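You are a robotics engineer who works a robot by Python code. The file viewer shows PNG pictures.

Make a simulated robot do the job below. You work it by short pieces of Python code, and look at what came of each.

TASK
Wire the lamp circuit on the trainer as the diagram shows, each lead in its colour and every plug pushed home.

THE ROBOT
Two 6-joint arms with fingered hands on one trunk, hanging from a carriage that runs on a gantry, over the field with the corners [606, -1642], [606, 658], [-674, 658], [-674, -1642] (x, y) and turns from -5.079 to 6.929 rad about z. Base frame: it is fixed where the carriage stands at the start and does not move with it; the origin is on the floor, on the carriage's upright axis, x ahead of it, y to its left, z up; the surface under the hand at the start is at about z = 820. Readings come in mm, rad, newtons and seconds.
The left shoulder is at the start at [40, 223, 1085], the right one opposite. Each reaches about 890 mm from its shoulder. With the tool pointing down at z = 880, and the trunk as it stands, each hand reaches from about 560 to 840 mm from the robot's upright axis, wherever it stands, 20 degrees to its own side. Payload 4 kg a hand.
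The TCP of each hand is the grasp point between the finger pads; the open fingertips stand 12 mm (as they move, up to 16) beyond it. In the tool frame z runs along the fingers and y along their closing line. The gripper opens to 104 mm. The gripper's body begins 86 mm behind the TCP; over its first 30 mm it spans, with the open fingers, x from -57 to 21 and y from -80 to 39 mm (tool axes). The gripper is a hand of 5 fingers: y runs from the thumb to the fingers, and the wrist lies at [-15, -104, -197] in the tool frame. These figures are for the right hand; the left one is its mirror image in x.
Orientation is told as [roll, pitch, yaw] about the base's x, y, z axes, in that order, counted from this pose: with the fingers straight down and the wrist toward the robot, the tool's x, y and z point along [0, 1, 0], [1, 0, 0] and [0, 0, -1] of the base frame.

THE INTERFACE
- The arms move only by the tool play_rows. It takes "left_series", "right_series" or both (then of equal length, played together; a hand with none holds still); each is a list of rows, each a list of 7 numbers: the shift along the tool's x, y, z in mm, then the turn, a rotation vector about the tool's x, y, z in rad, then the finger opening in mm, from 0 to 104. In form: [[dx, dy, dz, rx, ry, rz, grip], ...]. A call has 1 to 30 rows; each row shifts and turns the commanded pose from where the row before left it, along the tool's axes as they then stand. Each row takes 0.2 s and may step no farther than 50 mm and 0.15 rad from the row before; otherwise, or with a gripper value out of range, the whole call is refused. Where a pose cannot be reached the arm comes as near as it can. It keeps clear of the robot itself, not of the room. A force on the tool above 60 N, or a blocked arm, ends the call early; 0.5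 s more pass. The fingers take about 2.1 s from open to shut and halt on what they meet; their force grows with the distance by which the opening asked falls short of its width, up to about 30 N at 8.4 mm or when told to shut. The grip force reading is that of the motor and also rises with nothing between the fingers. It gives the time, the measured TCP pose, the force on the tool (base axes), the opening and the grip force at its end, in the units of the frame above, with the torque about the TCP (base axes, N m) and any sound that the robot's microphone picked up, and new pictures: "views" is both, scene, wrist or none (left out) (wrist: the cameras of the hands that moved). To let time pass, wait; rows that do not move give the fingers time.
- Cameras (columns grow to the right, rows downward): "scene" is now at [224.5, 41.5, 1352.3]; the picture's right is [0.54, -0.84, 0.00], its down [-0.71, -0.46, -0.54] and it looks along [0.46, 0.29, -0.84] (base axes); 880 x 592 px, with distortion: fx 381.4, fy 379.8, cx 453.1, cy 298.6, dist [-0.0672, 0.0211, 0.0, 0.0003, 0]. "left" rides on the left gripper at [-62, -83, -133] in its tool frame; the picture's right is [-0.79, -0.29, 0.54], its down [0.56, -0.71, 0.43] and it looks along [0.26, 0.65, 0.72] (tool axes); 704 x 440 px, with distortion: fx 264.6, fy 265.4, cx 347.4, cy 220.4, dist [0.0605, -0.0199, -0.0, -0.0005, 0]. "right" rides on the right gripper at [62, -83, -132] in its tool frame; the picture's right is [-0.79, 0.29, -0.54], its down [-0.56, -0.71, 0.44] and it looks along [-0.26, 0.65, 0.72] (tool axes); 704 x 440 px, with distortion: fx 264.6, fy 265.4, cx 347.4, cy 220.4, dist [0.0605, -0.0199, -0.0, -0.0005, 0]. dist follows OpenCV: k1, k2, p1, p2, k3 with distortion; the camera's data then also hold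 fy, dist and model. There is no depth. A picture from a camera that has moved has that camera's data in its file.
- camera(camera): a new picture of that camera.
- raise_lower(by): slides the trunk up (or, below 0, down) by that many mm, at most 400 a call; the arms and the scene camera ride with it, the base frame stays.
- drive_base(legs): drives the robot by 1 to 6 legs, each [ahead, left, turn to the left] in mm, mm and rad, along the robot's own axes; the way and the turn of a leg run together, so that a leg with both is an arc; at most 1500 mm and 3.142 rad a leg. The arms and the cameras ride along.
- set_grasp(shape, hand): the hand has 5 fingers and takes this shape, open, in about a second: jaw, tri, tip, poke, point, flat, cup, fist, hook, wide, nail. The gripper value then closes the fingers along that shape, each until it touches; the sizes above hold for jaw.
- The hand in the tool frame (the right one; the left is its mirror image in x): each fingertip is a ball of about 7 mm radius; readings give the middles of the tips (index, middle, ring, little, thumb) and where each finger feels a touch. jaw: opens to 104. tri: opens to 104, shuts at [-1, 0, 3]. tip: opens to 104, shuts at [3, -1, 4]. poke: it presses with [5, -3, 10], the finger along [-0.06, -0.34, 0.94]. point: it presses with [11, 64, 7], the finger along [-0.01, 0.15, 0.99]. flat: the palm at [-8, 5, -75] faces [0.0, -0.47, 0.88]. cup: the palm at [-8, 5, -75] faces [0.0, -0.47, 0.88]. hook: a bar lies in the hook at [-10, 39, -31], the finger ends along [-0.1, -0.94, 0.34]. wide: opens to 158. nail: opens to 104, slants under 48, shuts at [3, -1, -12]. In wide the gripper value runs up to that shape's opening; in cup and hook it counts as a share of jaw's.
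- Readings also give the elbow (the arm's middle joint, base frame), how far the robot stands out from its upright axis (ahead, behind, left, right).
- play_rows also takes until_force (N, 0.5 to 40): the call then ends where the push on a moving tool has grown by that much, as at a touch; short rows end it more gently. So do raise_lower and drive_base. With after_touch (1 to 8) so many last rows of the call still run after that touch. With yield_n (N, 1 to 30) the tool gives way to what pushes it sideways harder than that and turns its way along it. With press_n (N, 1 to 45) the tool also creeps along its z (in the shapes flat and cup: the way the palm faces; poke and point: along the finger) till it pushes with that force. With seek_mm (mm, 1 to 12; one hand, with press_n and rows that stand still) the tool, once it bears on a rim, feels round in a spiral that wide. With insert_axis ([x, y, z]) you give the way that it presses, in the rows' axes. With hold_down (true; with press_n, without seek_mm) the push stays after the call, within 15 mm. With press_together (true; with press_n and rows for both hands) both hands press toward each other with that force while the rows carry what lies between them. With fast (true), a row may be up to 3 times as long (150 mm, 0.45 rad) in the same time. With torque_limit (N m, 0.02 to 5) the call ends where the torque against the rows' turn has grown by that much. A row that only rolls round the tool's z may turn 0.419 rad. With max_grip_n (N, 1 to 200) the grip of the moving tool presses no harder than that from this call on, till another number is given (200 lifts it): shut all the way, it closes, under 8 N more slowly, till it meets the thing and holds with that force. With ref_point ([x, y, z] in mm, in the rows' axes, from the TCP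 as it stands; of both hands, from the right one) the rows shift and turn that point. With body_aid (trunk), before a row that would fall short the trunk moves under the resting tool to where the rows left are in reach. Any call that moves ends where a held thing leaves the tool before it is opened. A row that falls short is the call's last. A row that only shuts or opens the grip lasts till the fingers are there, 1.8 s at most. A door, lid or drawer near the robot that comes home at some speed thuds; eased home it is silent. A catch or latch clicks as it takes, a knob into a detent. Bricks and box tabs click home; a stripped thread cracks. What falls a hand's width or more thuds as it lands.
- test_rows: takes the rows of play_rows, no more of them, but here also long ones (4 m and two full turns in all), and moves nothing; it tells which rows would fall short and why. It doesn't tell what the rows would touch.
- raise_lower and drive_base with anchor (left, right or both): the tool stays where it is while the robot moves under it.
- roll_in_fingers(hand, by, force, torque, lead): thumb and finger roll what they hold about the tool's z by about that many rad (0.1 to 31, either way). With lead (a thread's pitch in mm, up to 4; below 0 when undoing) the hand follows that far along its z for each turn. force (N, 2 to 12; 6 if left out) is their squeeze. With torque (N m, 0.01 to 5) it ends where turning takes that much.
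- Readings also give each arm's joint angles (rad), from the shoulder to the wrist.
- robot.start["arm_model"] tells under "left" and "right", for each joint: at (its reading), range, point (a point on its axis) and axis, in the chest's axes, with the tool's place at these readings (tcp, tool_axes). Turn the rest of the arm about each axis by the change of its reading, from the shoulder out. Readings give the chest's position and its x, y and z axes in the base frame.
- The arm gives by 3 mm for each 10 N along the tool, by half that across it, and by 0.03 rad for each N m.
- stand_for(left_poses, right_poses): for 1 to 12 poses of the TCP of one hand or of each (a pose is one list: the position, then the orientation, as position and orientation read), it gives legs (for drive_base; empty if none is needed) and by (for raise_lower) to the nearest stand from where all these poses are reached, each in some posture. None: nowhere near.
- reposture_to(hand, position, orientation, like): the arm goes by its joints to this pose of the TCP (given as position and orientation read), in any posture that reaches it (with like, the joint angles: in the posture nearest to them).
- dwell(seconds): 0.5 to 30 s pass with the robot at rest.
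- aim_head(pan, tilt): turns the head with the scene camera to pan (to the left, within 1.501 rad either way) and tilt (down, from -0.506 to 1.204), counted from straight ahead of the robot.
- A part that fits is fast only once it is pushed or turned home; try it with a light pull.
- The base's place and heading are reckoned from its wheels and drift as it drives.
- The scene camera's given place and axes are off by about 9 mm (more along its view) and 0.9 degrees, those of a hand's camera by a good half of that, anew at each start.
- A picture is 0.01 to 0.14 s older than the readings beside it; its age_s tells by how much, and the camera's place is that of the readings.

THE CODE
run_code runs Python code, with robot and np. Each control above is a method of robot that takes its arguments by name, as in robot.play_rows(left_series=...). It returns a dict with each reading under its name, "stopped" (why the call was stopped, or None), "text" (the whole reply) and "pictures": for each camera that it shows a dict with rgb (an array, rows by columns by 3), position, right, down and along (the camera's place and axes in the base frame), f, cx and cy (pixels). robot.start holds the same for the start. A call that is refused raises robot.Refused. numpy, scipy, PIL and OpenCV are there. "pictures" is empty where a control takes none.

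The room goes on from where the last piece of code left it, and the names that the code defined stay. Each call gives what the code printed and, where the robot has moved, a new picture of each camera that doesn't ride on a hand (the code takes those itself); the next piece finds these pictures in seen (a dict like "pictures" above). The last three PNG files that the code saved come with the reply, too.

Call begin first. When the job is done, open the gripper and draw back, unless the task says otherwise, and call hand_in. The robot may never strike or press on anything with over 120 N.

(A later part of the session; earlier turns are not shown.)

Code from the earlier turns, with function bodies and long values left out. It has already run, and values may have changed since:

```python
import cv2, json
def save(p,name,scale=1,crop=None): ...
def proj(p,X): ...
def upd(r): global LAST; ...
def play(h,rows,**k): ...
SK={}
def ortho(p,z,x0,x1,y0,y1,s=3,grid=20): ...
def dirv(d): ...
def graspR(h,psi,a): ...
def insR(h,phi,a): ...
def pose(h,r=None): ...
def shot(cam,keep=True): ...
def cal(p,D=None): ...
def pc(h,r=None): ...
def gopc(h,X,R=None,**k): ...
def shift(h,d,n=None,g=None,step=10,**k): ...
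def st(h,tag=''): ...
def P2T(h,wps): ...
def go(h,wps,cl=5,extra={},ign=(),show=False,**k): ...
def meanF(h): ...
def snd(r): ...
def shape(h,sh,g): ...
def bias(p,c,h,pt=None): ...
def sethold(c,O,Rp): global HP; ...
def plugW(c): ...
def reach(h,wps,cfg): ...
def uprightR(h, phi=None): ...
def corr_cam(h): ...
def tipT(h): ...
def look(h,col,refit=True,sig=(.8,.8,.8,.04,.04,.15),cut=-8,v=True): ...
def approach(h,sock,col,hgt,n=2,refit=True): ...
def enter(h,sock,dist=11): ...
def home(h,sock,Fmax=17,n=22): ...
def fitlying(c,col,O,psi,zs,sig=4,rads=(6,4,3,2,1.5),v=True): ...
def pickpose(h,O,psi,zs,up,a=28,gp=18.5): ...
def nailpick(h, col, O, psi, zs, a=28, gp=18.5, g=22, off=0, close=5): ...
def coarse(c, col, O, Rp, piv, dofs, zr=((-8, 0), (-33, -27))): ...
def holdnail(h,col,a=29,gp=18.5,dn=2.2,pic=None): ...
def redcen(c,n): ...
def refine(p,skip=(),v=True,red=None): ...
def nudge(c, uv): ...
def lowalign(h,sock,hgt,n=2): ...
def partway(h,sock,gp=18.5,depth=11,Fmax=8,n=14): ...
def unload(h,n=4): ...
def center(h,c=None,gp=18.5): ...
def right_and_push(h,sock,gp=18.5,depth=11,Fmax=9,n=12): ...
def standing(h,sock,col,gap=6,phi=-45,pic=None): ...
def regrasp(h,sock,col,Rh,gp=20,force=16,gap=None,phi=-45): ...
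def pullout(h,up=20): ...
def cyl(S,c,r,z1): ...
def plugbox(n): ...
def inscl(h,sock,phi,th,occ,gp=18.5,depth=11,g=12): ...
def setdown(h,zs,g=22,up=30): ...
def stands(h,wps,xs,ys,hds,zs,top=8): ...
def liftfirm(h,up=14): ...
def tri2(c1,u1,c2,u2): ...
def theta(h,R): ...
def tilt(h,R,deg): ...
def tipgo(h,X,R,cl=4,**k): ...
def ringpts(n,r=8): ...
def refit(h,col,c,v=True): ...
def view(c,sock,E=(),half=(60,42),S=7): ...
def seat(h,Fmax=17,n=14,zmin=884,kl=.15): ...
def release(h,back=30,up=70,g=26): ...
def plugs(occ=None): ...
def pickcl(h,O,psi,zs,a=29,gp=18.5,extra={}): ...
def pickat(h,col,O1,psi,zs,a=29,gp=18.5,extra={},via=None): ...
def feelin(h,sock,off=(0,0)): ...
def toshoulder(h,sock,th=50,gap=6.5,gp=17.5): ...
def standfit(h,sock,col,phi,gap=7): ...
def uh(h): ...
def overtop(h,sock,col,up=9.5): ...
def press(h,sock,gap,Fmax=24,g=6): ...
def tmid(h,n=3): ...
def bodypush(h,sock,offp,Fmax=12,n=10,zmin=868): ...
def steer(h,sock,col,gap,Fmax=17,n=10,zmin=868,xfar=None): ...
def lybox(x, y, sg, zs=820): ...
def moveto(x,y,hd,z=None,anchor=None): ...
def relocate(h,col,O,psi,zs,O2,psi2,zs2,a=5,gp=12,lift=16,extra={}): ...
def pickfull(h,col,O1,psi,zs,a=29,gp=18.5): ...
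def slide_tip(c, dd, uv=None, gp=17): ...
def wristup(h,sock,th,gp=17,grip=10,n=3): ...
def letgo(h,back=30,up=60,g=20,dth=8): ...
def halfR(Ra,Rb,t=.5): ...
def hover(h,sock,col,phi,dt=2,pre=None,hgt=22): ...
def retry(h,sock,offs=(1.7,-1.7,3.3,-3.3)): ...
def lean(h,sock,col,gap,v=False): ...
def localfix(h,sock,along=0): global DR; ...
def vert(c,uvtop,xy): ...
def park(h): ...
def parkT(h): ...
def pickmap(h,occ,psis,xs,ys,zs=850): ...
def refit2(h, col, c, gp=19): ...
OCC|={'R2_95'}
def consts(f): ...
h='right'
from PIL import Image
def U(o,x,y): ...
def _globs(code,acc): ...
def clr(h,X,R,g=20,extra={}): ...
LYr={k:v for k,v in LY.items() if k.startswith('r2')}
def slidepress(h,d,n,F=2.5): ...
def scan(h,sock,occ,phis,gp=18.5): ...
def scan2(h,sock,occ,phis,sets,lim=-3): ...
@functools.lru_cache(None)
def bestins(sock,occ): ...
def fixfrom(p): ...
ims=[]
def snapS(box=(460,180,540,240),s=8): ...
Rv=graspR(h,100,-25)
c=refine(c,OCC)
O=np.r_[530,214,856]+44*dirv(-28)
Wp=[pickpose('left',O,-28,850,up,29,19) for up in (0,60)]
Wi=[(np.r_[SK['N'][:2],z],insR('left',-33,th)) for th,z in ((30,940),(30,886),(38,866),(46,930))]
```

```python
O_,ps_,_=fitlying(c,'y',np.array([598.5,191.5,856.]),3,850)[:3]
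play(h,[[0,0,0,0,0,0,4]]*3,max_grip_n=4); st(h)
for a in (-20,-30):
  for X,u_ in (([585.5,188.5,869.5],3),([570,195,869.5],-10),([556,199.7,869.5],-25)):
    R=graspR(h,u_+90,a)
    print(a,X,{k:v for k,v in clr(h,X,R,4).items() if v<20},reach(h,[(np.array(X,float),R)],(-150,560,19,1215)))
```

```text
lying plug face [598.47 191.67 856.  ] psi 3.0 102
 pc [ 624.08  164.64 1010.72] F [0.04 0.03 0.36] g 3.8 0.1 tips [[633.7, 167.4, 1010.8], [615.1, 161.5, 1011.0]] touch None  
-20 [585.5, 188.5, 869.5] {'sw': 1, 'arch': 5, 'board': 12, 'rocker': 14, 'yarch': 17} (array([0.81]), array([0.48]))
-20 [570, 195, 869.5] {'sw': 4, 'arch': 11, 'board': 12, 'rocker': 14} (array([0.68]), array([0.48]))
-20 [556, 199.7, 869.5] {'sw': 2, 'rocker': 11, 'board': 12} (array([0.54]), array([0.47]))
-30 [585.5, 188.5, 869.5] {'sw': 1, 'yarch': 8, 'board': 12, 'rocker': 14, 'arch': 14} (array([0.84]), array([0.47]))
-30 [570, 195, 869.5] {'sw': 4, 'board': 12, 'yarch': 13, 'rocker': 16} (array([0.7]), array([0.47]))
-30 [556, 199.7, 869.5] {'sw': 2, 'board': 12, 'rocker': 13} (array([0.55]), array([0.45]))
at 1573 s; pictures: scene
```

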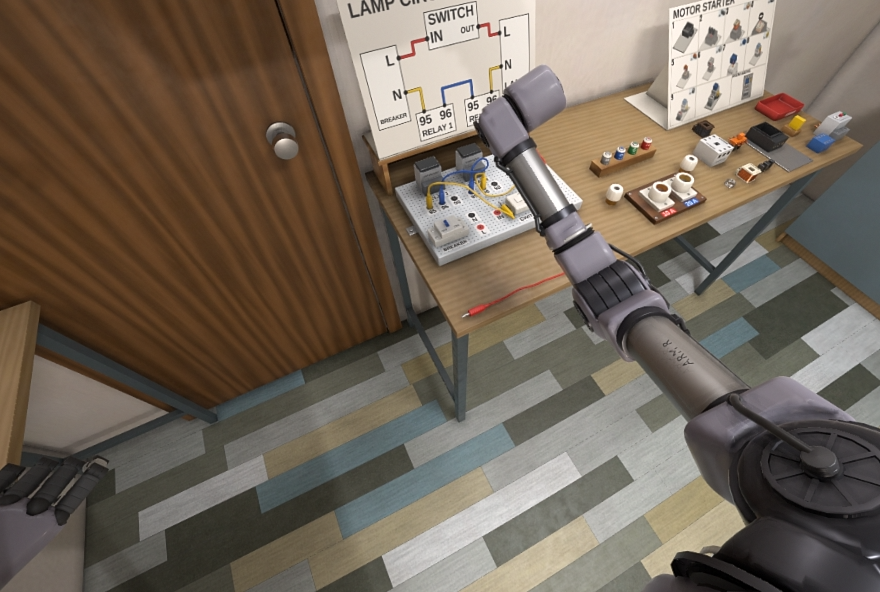

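```python
Ra=pose(h)[1]; Rd=graspR(h,93,-28)
wp=[(np.array([590,195,960.]),Rd),(np.array([585.5,192,900.]),Rd),(np.array([585.5,190,878.]),Rd)]
go(h,P2T(h,wp),cl=2,extra=plugs(),step=10,astep=.08,show=True)
upd(robot.dwell(seconds=.5)); st(h)
c=refine(shot(h),OCC); save(c,'r.png',scale=4,crop=(200,180,440,380))
print(fitlying(c,'y',np.array([598.5,191.5,856.]),3,850)[:2])
```

```text
ok  m0.63 e0.000 sv0.44 [ 0.6  0.5  1.4 -0.2 -1.4  0.2] {}
ok  m0.67 e0.000 sv0.47 [ 0.5  0.5  1.4 -0.2 -1.3  0.2] {'arch': 17, 'yarch': 19}
ok  m0.81 e0.000 sv0.48 [ 0.5  0.5  1.3 -0.2 -1.2  0.3] {'sw': 7, 'yarch': 9, 'arch': 14, 'rocker': 16, 'board': 21}
 pc [584.74 189.96 876.44] F [ 0.12 -0.03 -0.27] g 3.9 0.0 tips [[594.6, 191.5, 876.5], [575.5, 187.9, 876.8]] touch None  
right 5 sockets; shift [-0.07 -0.67 -0.96] [-1.4  0.8  0.9] err 0.11
lying plug face [599.1  191.1  855.99] psi 7.1 94
(array([599.1 , 191.1 , 855.99]), np.float64(7.083474611397026))
at 1578 s; pictures: scene, r.png
```

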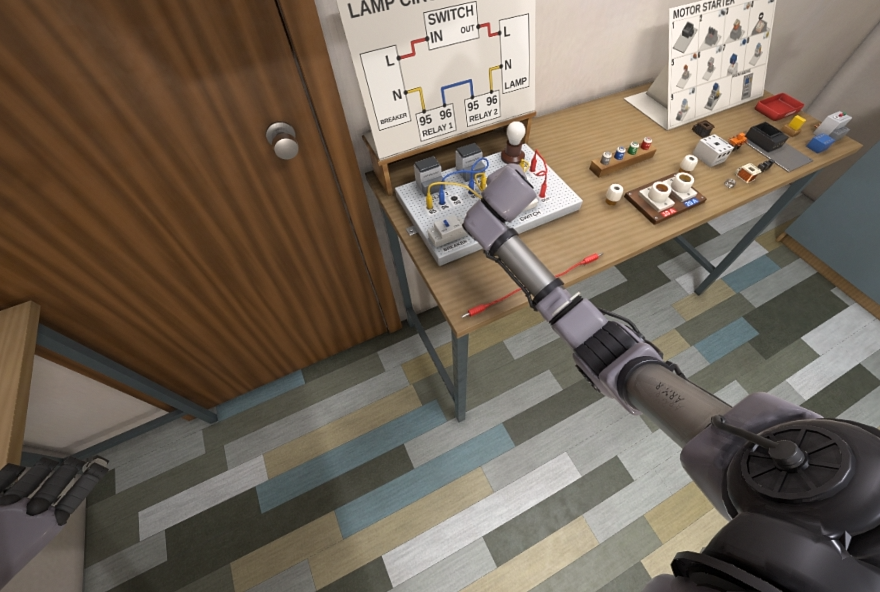

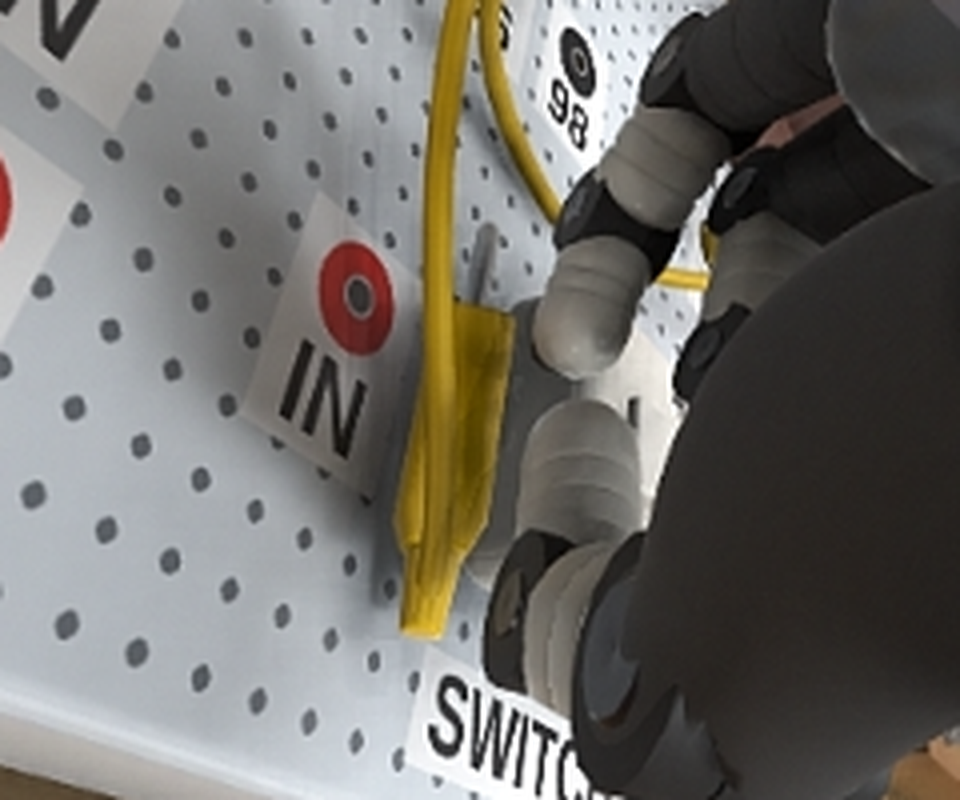

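```python
shift(h,[1.3,0.3,-12],step=1,until_force=1.5); st(h,'touch')
slidepress(h,[0,0,0],3,F=3)
def slideto(h,xy,R,F=3):
    Rn=pose(h)[1]
    gopc(h,np.r_[xy,pc(h)[2]],R,step=2,astep=.025,press_n=F,insert_axis=list(Rn.T@np.array([0,0,-1.]))); st(h,'slid')
slideto(h,[572,198.5],graspR(h,84,-28))
c=refine(shot(h),OCC); save(c,'r.png',scale=4,crop=(200,180,440,380))
```

```text
touch pc [585.23 191.05 871.95] F [0.5 0.2 2.5] g 4.6 0.0 tips [[595.1, 192.6, 872.0], [576.4, 188.4, 872.9]] touch [(0, [590.6, 192.9, 863.4])] stopped in row 9 (right hand): the force on the tool changed by as much as was asked; the commanded pose now lies on the row's line, as far along as the tool got 
slid pc [585.73 190.76 872.05] F [ 0.07 -0.13  2.61] g 4.0 0.1 tips [[595.6, 192.3, 872.1], [576.9, 188.1, 873.0]] touch [(0, [591.4, 192.5, 864.1])]  
slid pc [570.42 198.21 868.16] F [ 0.2  0.2 -0.3] g 3.4 0.0 tips [[580.9, 197.3, 866.2], [561.3, 197.0, 869.0]] touch None  
right 5 sockets; shift [0.18 0.34 0.51] [-1.7 -0.7  1.4] err 0.16
at 1584 s; pictures: scene, r.png
```

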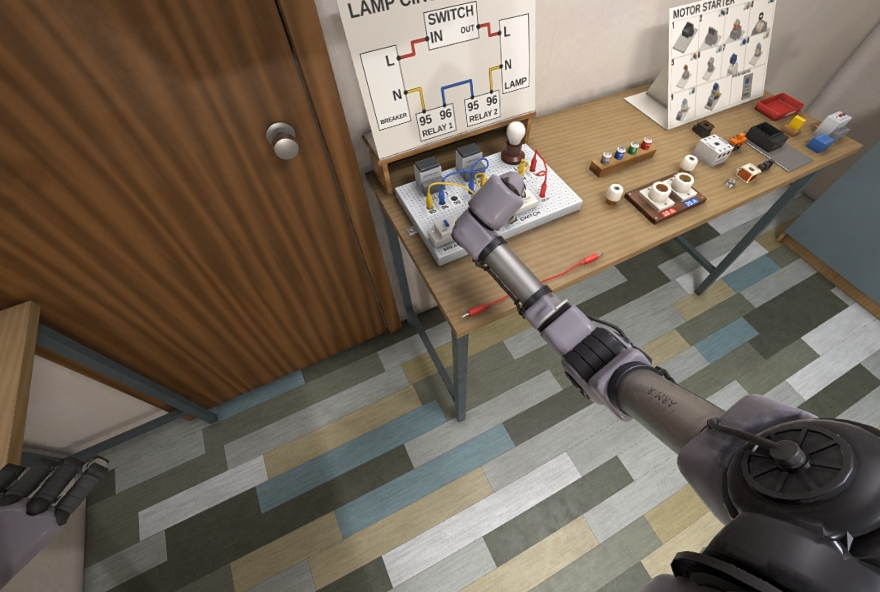

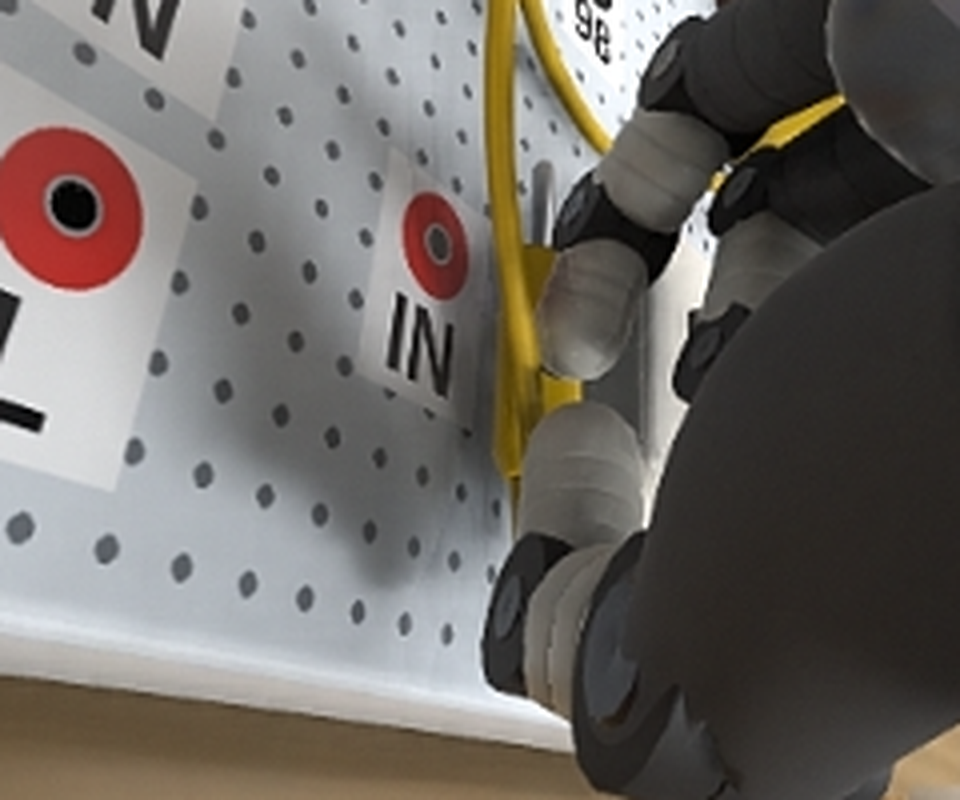

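```python
shift(h,[0,0,30],step=5); st(h)
Rv=graspR(h,100,-25)
go(h,P2T(h,[(np.array([590,190,960.]),halfR(pose(h)[1],Rv,.7)),(np.array([610,150,990.]),Rv)]),cl=8,extra=plugs(),step=20,astep=.1)
upd(robot.dwell(seconds=.5))
c=refine(shot(h),OCC)
save(c,'r.png',scale=4,crop=(0,200,260,440))
Image.fromarray(ortho(c,856,520,640,140,280,s=7)).save('o.png')
```

```text
pc [571.6  197.92 898.54] F [-0.1 -0.3  1.9] g 3.4 0.0 tips [[582.0, 197.0, 896.6], [562.5, 196.7, 899.4]] touch None  
right 2 sockets; shift [ 0.08  0.03 -1.33] [-0.5 -1.3  0.6] err 0.1
at 1588 s; pictures: scene, r.png, o.png
```

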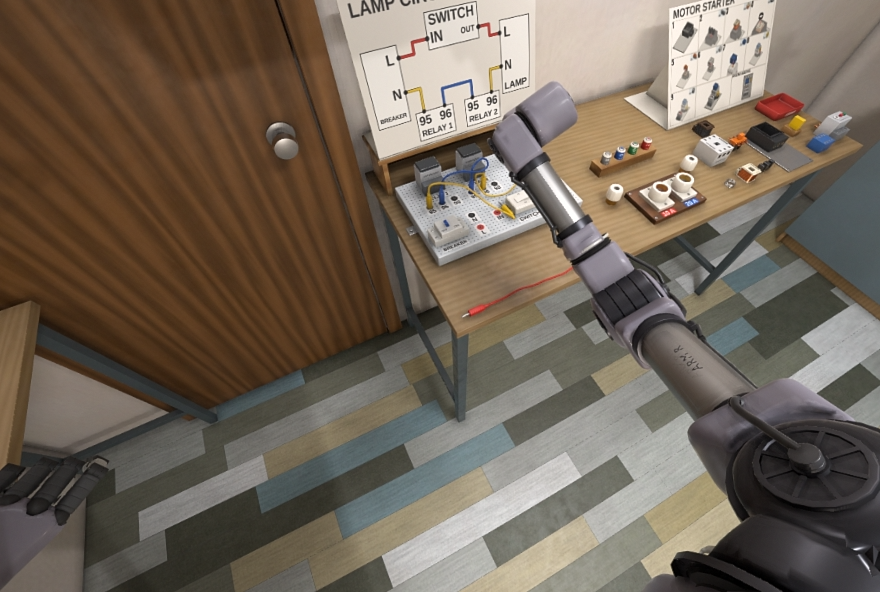

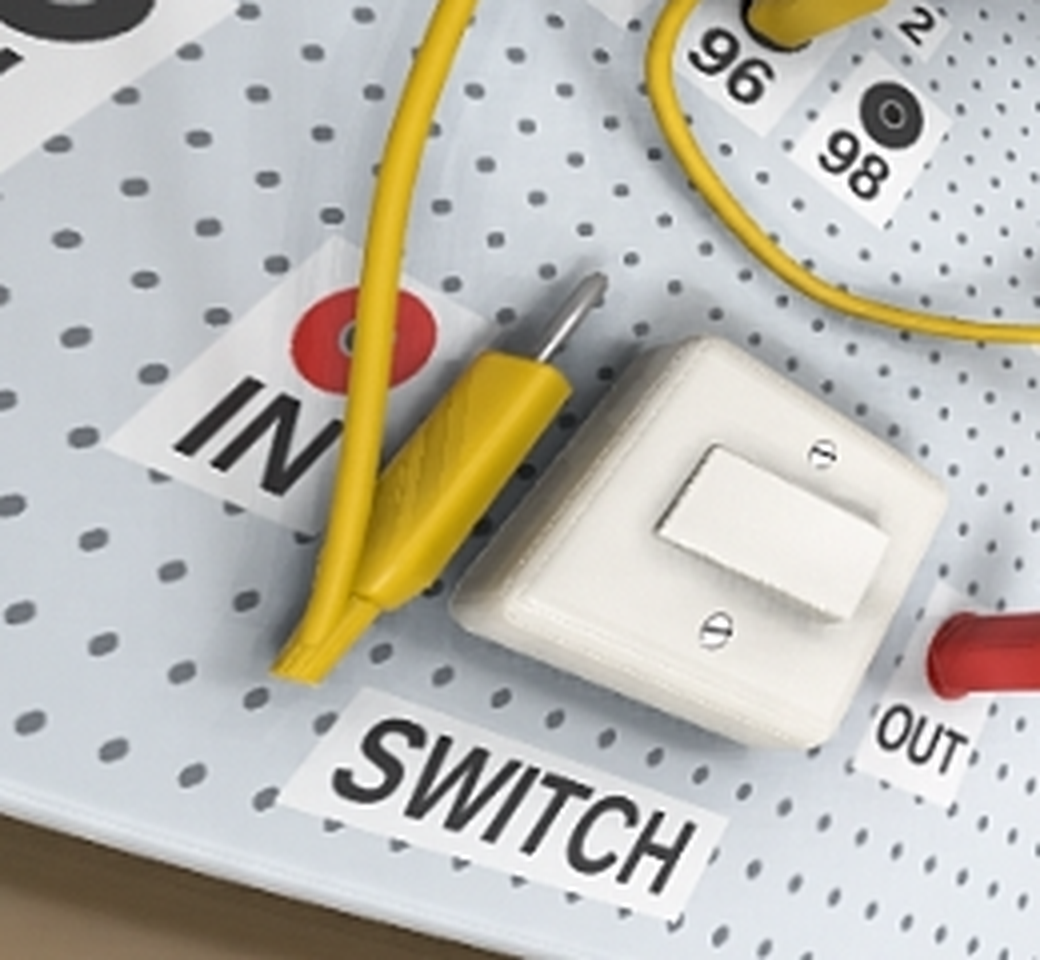

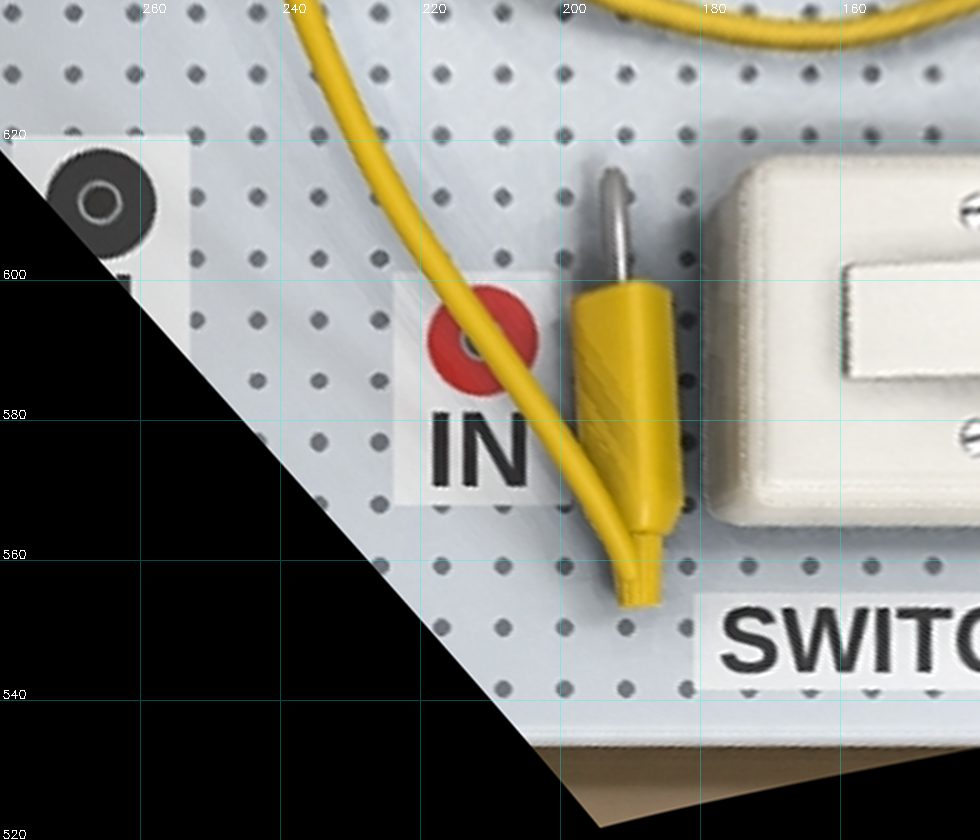

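```python
play(h,[[0,0,0,0,0,0,14]]*3,max_grip_n=4); st(h)
for ps,a in ((165,-38),(160,-38),(165,-30),(160,-45)):
    R=graspR(h,ps,a)
    print(ps,a,[{k:v for k,v in clr(h,X,R,g_).items() if v<20} for X,g_ in (([557,190,858],14),([557,190,858],4),([557,190,875],14))],reach(h,[(np.array([557,190,858.]),R),(np.array([530,217,860.]),R)],(-150,560,19,1215)))
```

```text
pc [612.04 149.54 989.28] F [ 0.17  0.12 -0.03] g 12.6 0.1 tips [[627.2, 151.6, 989.2], [598.0, 146.8, 989.7]] touch None  
165 -38 [{'board': 1, 'sw': 7}, {'board': 0, 'sw': 5}, {'sw': 8, 'board': 18}] (array([1.01, 0.83]), array([0.24, 0.23]))
160 -38 [{'board': 1, 'sw': 8}, {'board': 0, 'sw': 6}, {'sw': 10, 'board': 18}] (array([0.96, 0.81]), array([0.24, 0.25]))
165 -30 [{'board': 1, 'sw': 7, 'rocker': 19}, {'board': 0, 'sw': 5, 'rocker': 19}, {'sw': 8, 'board': 18}] (array([1.08, 0.89]), array([0.3 , 0.28]))
160 -45 [{'board': 0, 'sw': 8}, {'board': 0, 'sw': 6}, {'sw': 10, 'board': 17}] (array([0.93, 0.79]), array([0.2 , 0.22]))
at 1589 s; pictures: scene
```

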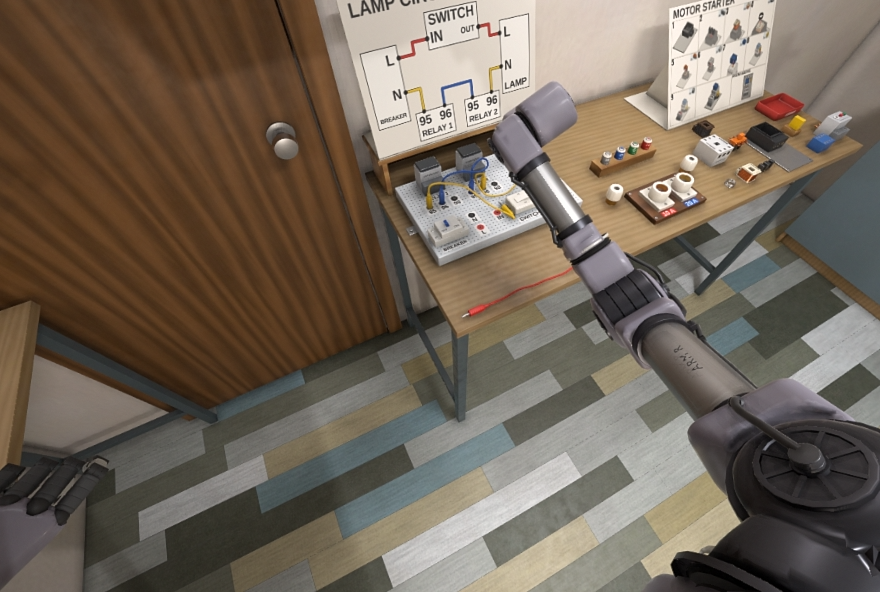

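```python
Ra=pose(h)[1]; Rd=graspR(h,164,-34)
wp=[(np.array([600,270,990.]),halfR(Ra,Rd,.5)),(np.array([595,275,975.]),Rd),(np.array([552,200,915.]),Rd),(np.array([558,189.7,875.]),Rd)]
go(h,P2T(h,wp),cl=3,extra={**plugs(),**LYr},step=12,astep=.1,show=True)
upd(robot.dwell(seconds=.5)); st(h)
c=refine(shot(h),OCC); 
im=np.asarray(c['rgb']).copy()
S_=5;b=(270,190,420,340)
im=cv2.resize(im[b[1]:b[3],b[0]:b[2]],None,fx=S_,fy=S_,interpolation=cv2.INTER_CUBIC)
for X in ([558,189.7,857.5],[553.5,189,857.5],[598.5,191.5,857.5]):
    u,v=(proj(c,np.array(X)).ravel()-b[:2]+.5)*S_; cv2.drawMarker(im,(int(u),int(v)),(255,0,255),0,12)
Image.fromarray(im).save('r.png')
```

```text
ok  m0.71 e0.000 sv0.43 [ 0.5  0.6  1.7  0.3 -1.3 -0.3] {}
ok  m0.80 e0.000 sv0.39 [ 0.4  0.8  1.6  1.  -1.1 -0.9] {}
ok  m0.87 e0.000 sv0.27 [ 0.1  1.1  1.6  1.3 -0.7 -1. ] {}
ok  m0.94 e0.000 sv0.27 [ 0.1  1.   1.5  1.3 -0.7 -1.1] {'sw': 8, 'board': 18, 'rocker': 20}
 pc [557.84 190.12 874.19] F [ 0.05 -0.05  0.05] g 12.6 0.0 tips [[562.8, 204.6, 874.2], [554.0, 176.4, 874.6]] touch None  
right 2 sockets; shift [ 0.13 -0.   -0.01] [-0.7 -0.2  0.6] err 0.08
at 1597 s; pictures: scene, r.png
```

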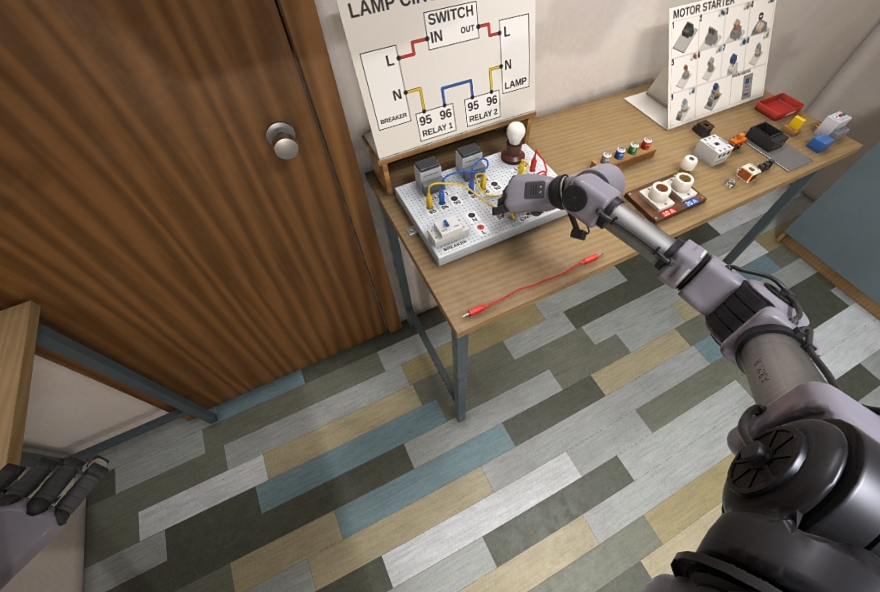

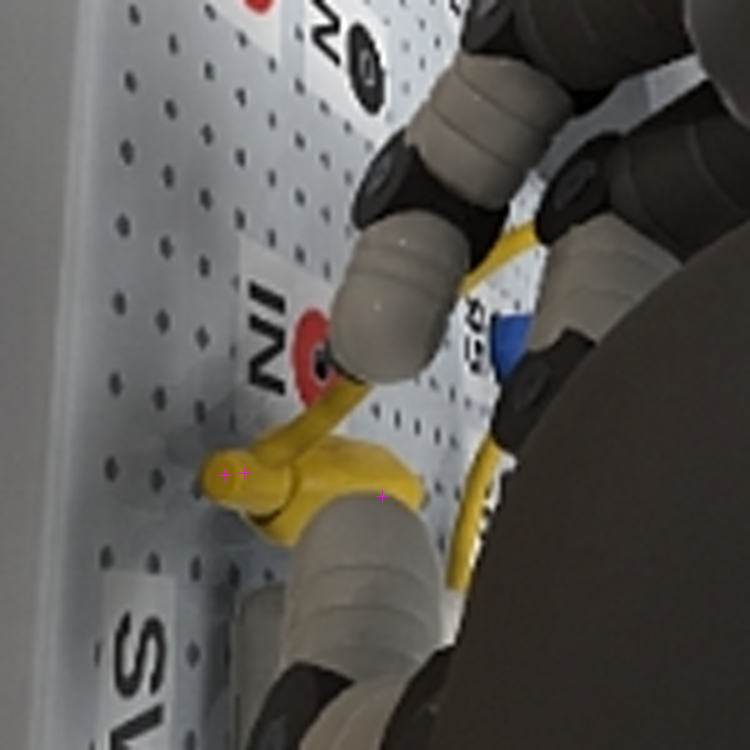

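```python
shift(h,[0,-0.4,-12],step=3); shift(h,[0,0,-7],step=1,until_force=1.5); st(h,'down')
shift(h,[0,0,0.7],step=1)
play(h,[[0,0,0,0,0,0,0]]*4,max_grip_n=4); st(h,'closed')
c=refine(shot(h),OCC); save(c,'r.png',scale=5,crop=(270,190,420,340))
```

```text
down pc [558.35 188.94 857.59] F [-1.1 -0.1  0.2] g 13.0 0.1 tips [[563.3, 203.4, 857.6], [554.5, 175.2, 858.0]] touch [(4, [555.6, 174.0, 848.9])] stopped in row 6 (right hand): the force on the tool changed by as much as was asked; the commanded pose now lies on the row's line, as far along as the tool got 
closed pc [558.25 189.34 858.59] F [0.18 0.23 1.25] g 0.0 2.7 tips [[559.8, 195.7, 857.6], [558.5, 182.0, 859.9]] touch [(0, [563.3, 192.8, 853.8]), (4, [567.8, 184.1, 856.1])]  
right 1 sockets; shift [-1.16 -0.59 -0.11] [ 1.5 -2.2 -0.3] err 0.03
at 1602 s; pictures: scene, r.png
```

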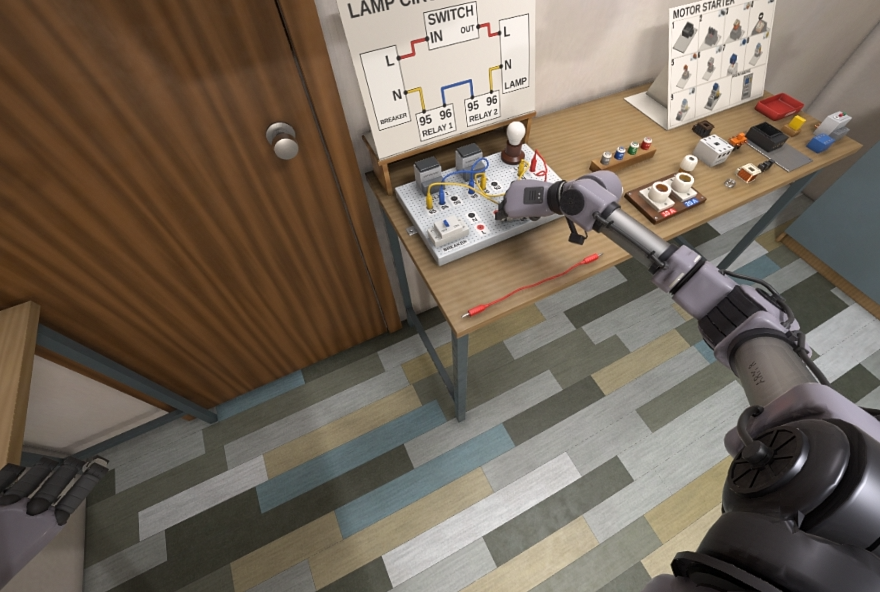

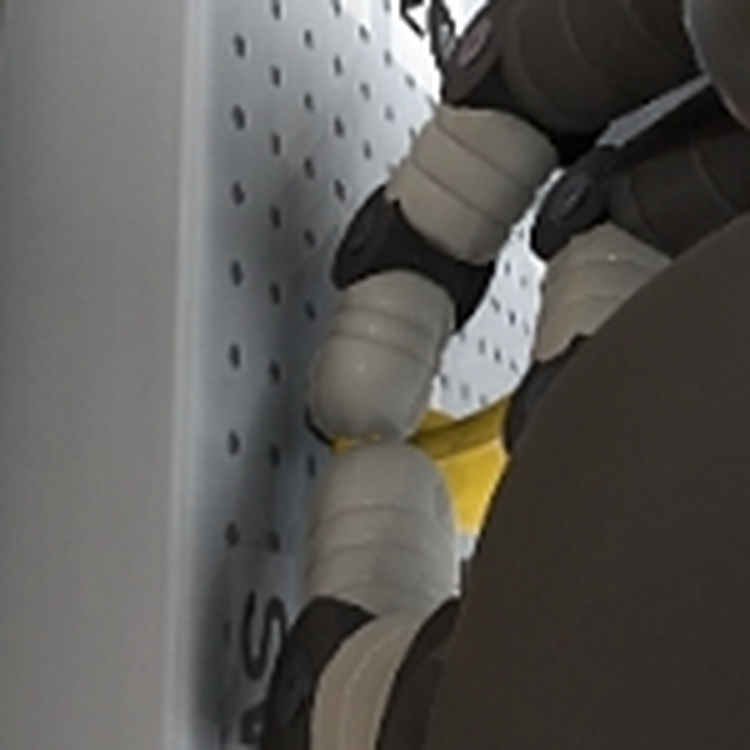

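```python
shift(h,[-8,9,1.5],step=1.5,until_force=3); st(h)
c=refine(shot(h),OCC); save(c,'r.png',scale=5,crop=(270,190,420,340))
Image.fromarray(snapS()).save('m.png')
```

```text
pc [548.73 199.12 861.59] F [ 6.3  2.4 -1.2] g 0.0 2.4 tips [[550.3, 205.5, 860.6], [549.0, 191.8, 862.9]] touch [(0, [556.2, 202.7, 859.9]), (4, [558.0, 193.6, 859.8])]  
right 1 sockets; shift [-0.16  0.25  0.02] [-0.7 -0.4 -0.1] err 0.01
at 1605 s; pictures: scene, r.png, m.png
```

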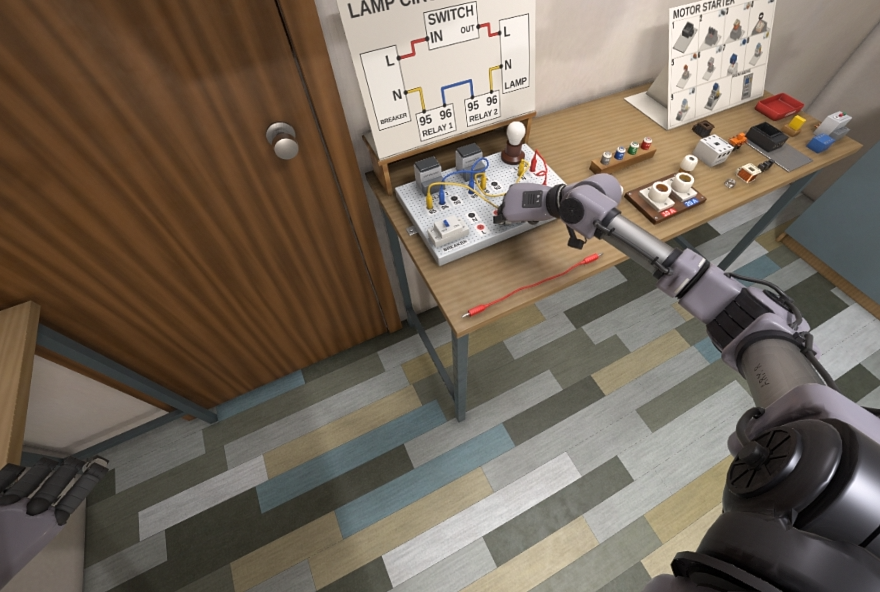

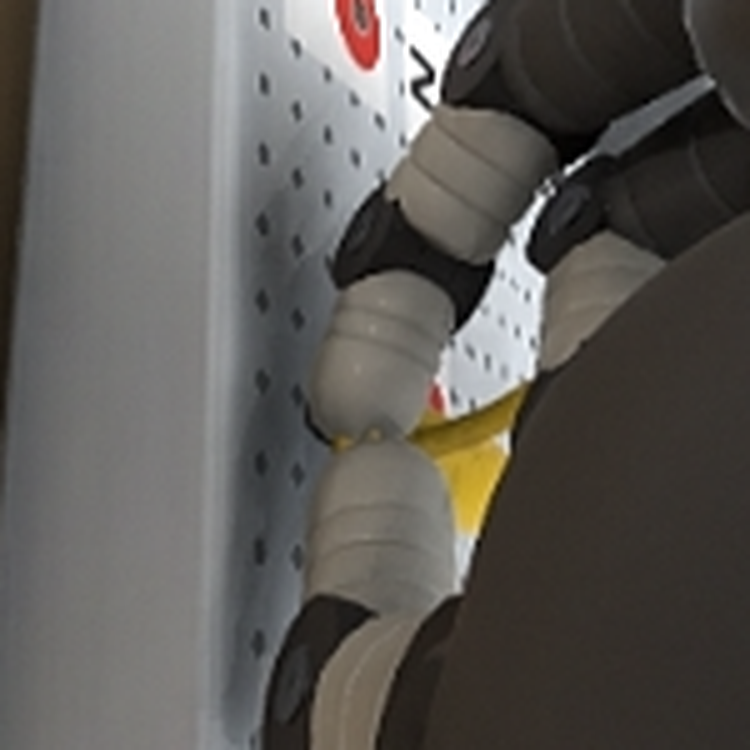

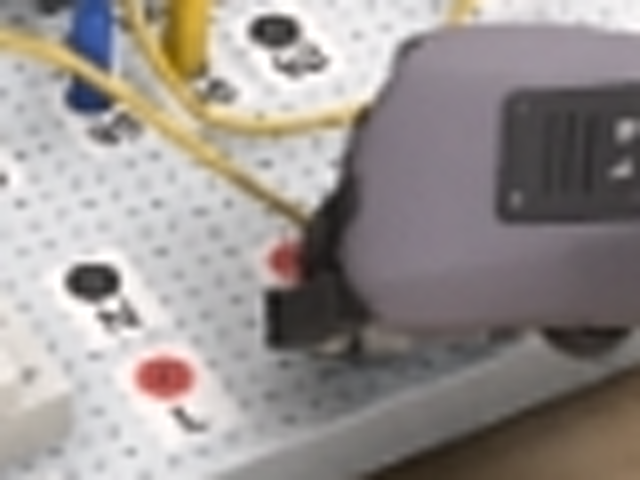

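```python
print(meanF(h)); st(h)
cs=cal(shot('scene')); save(cs,'s.png',scale=7,crop=(410,150,560,250))
c=shot(h); save(c,'r.png',scale=1.8)
```

```text
[-0.29 -0.16 -0.07]
 pc [548.72 199.1  861.69] F [-0.29 -0.16 -0.07] g 0.0 2.7 tips [[550.3, 205.5, 860.7], [548.9, 191.8, 862.9]] touch [(0, [556.4, 203.0, 860.0]), (4, [557.7, 194.6, 860.5])]
at 1606 s; pictures: scene, s.png, r.png
```

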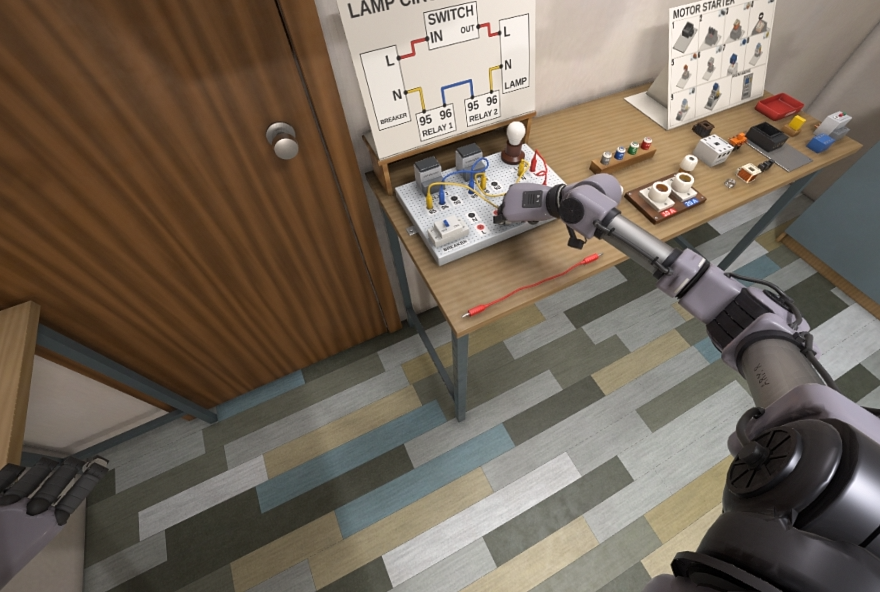

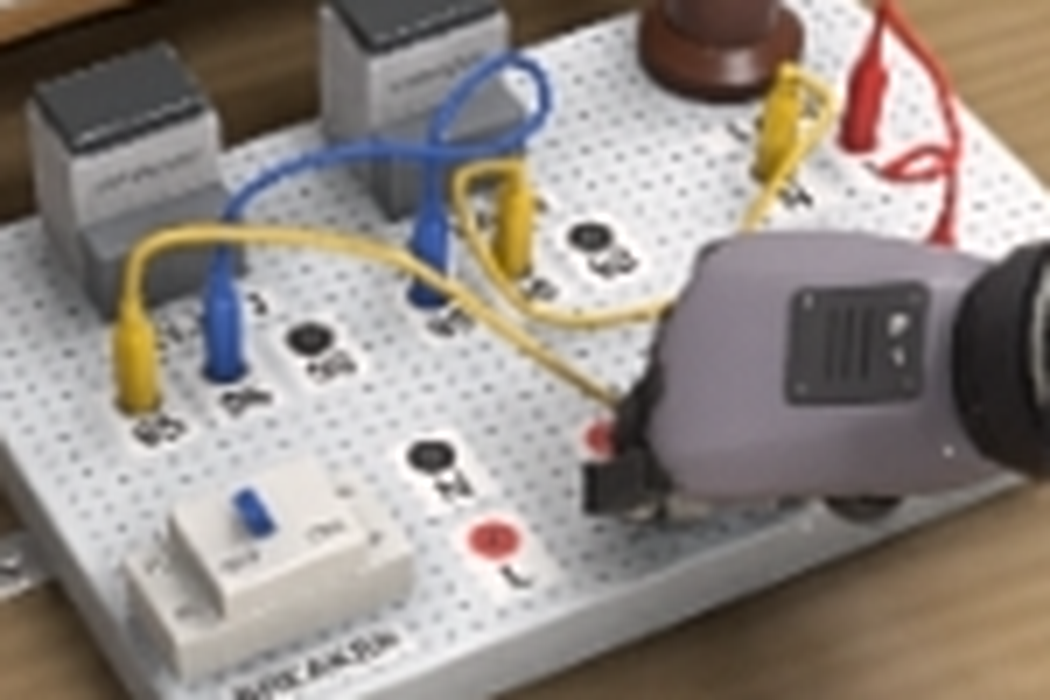

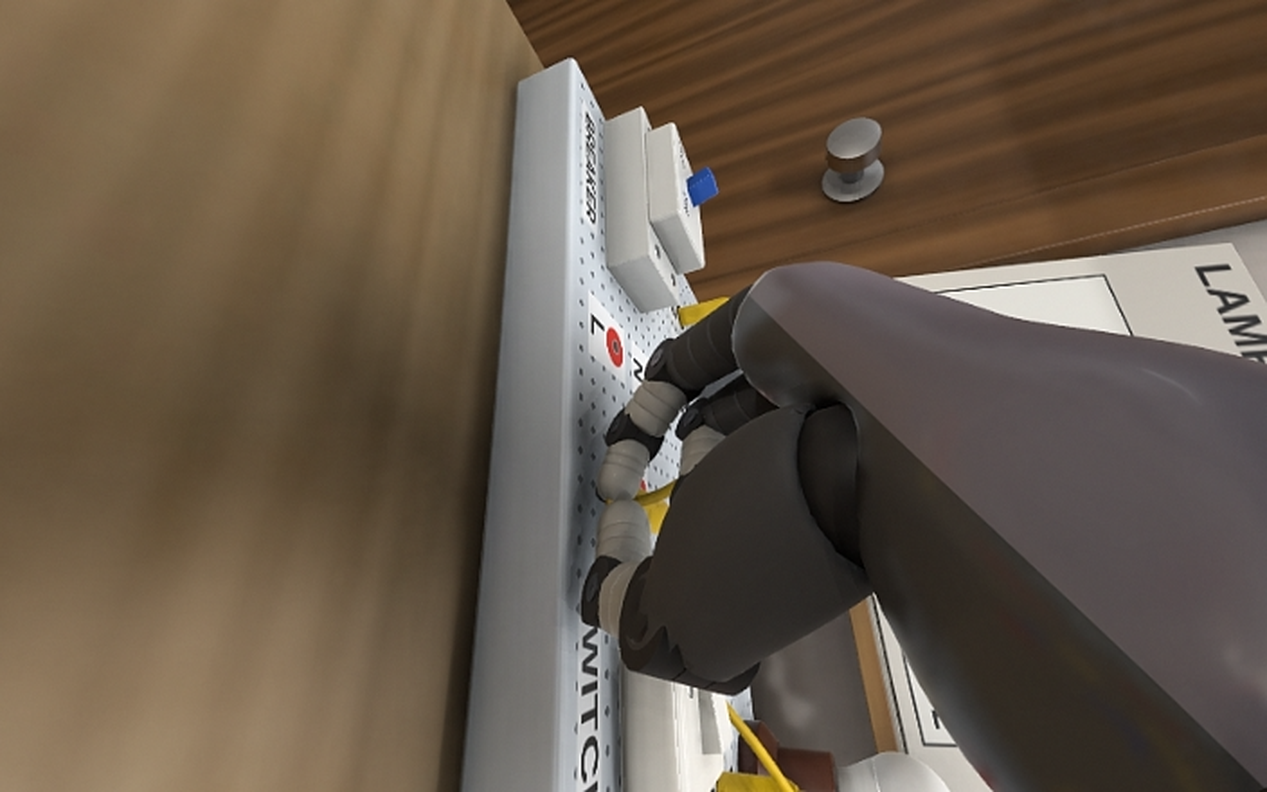

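```python
gopc(h,np.array([533,217,860.5]),graspR(h,152,-34),step=2,astep=.03); print(meanF(h)); st(h)
shift(h,[0,0,-1.5],step=1)
play(h,[[0,0,0,0,0,0,12]]*5,max_grip_n=4); st(h,'open')
c=shot(h); save(c,'r0.png',scale=5,crop=(270,190,420,340))
shift(h,[-12,3,22],step=3); shift(h,[-5,0,30],step=6); st(h)
upd(robot.dwell(seconds=1))
c=refine(shot(h),OCC); save(c,'r.png',scale=1.8)
Image.fromarray(ortho(c,856,500,640,140,280,s=6)).save('o.png')
```

```text
[-0.03  0.01 -0.14]
 pc [534.23 216.77 859.14] F [-0.03  0.01 -0.14] g 0.0 2.9 tips [[537.0, 222.8, 858.1], [533.0, 209.5, 860.4]] touch [(0, [543.2, 219.6, 857.3]), (4, [542.4, 210.0, 859.1])]  
open pc [533.42 216.07 859.33] F [-0.19  0.16  0.59] g 13.0 0.2 tips [[539.3, 228.2, 859.7], [527.5, 204.3, 859.6]] touch None  
 pc [516.61 220.66 910.53] F [-0.3 -0.7  0.1] g 13.0 0.1 tips [[522.5, 232.8, 910.8], [510.7, 208.9, 910.8]] touch None  
right 2 sockets; shift [-0.55 -0.07 -0.21] [-0.9 -1.1  0.4] err 0.16
at 1617 s; pictures: scene, r0.png, r.png, o.png
```

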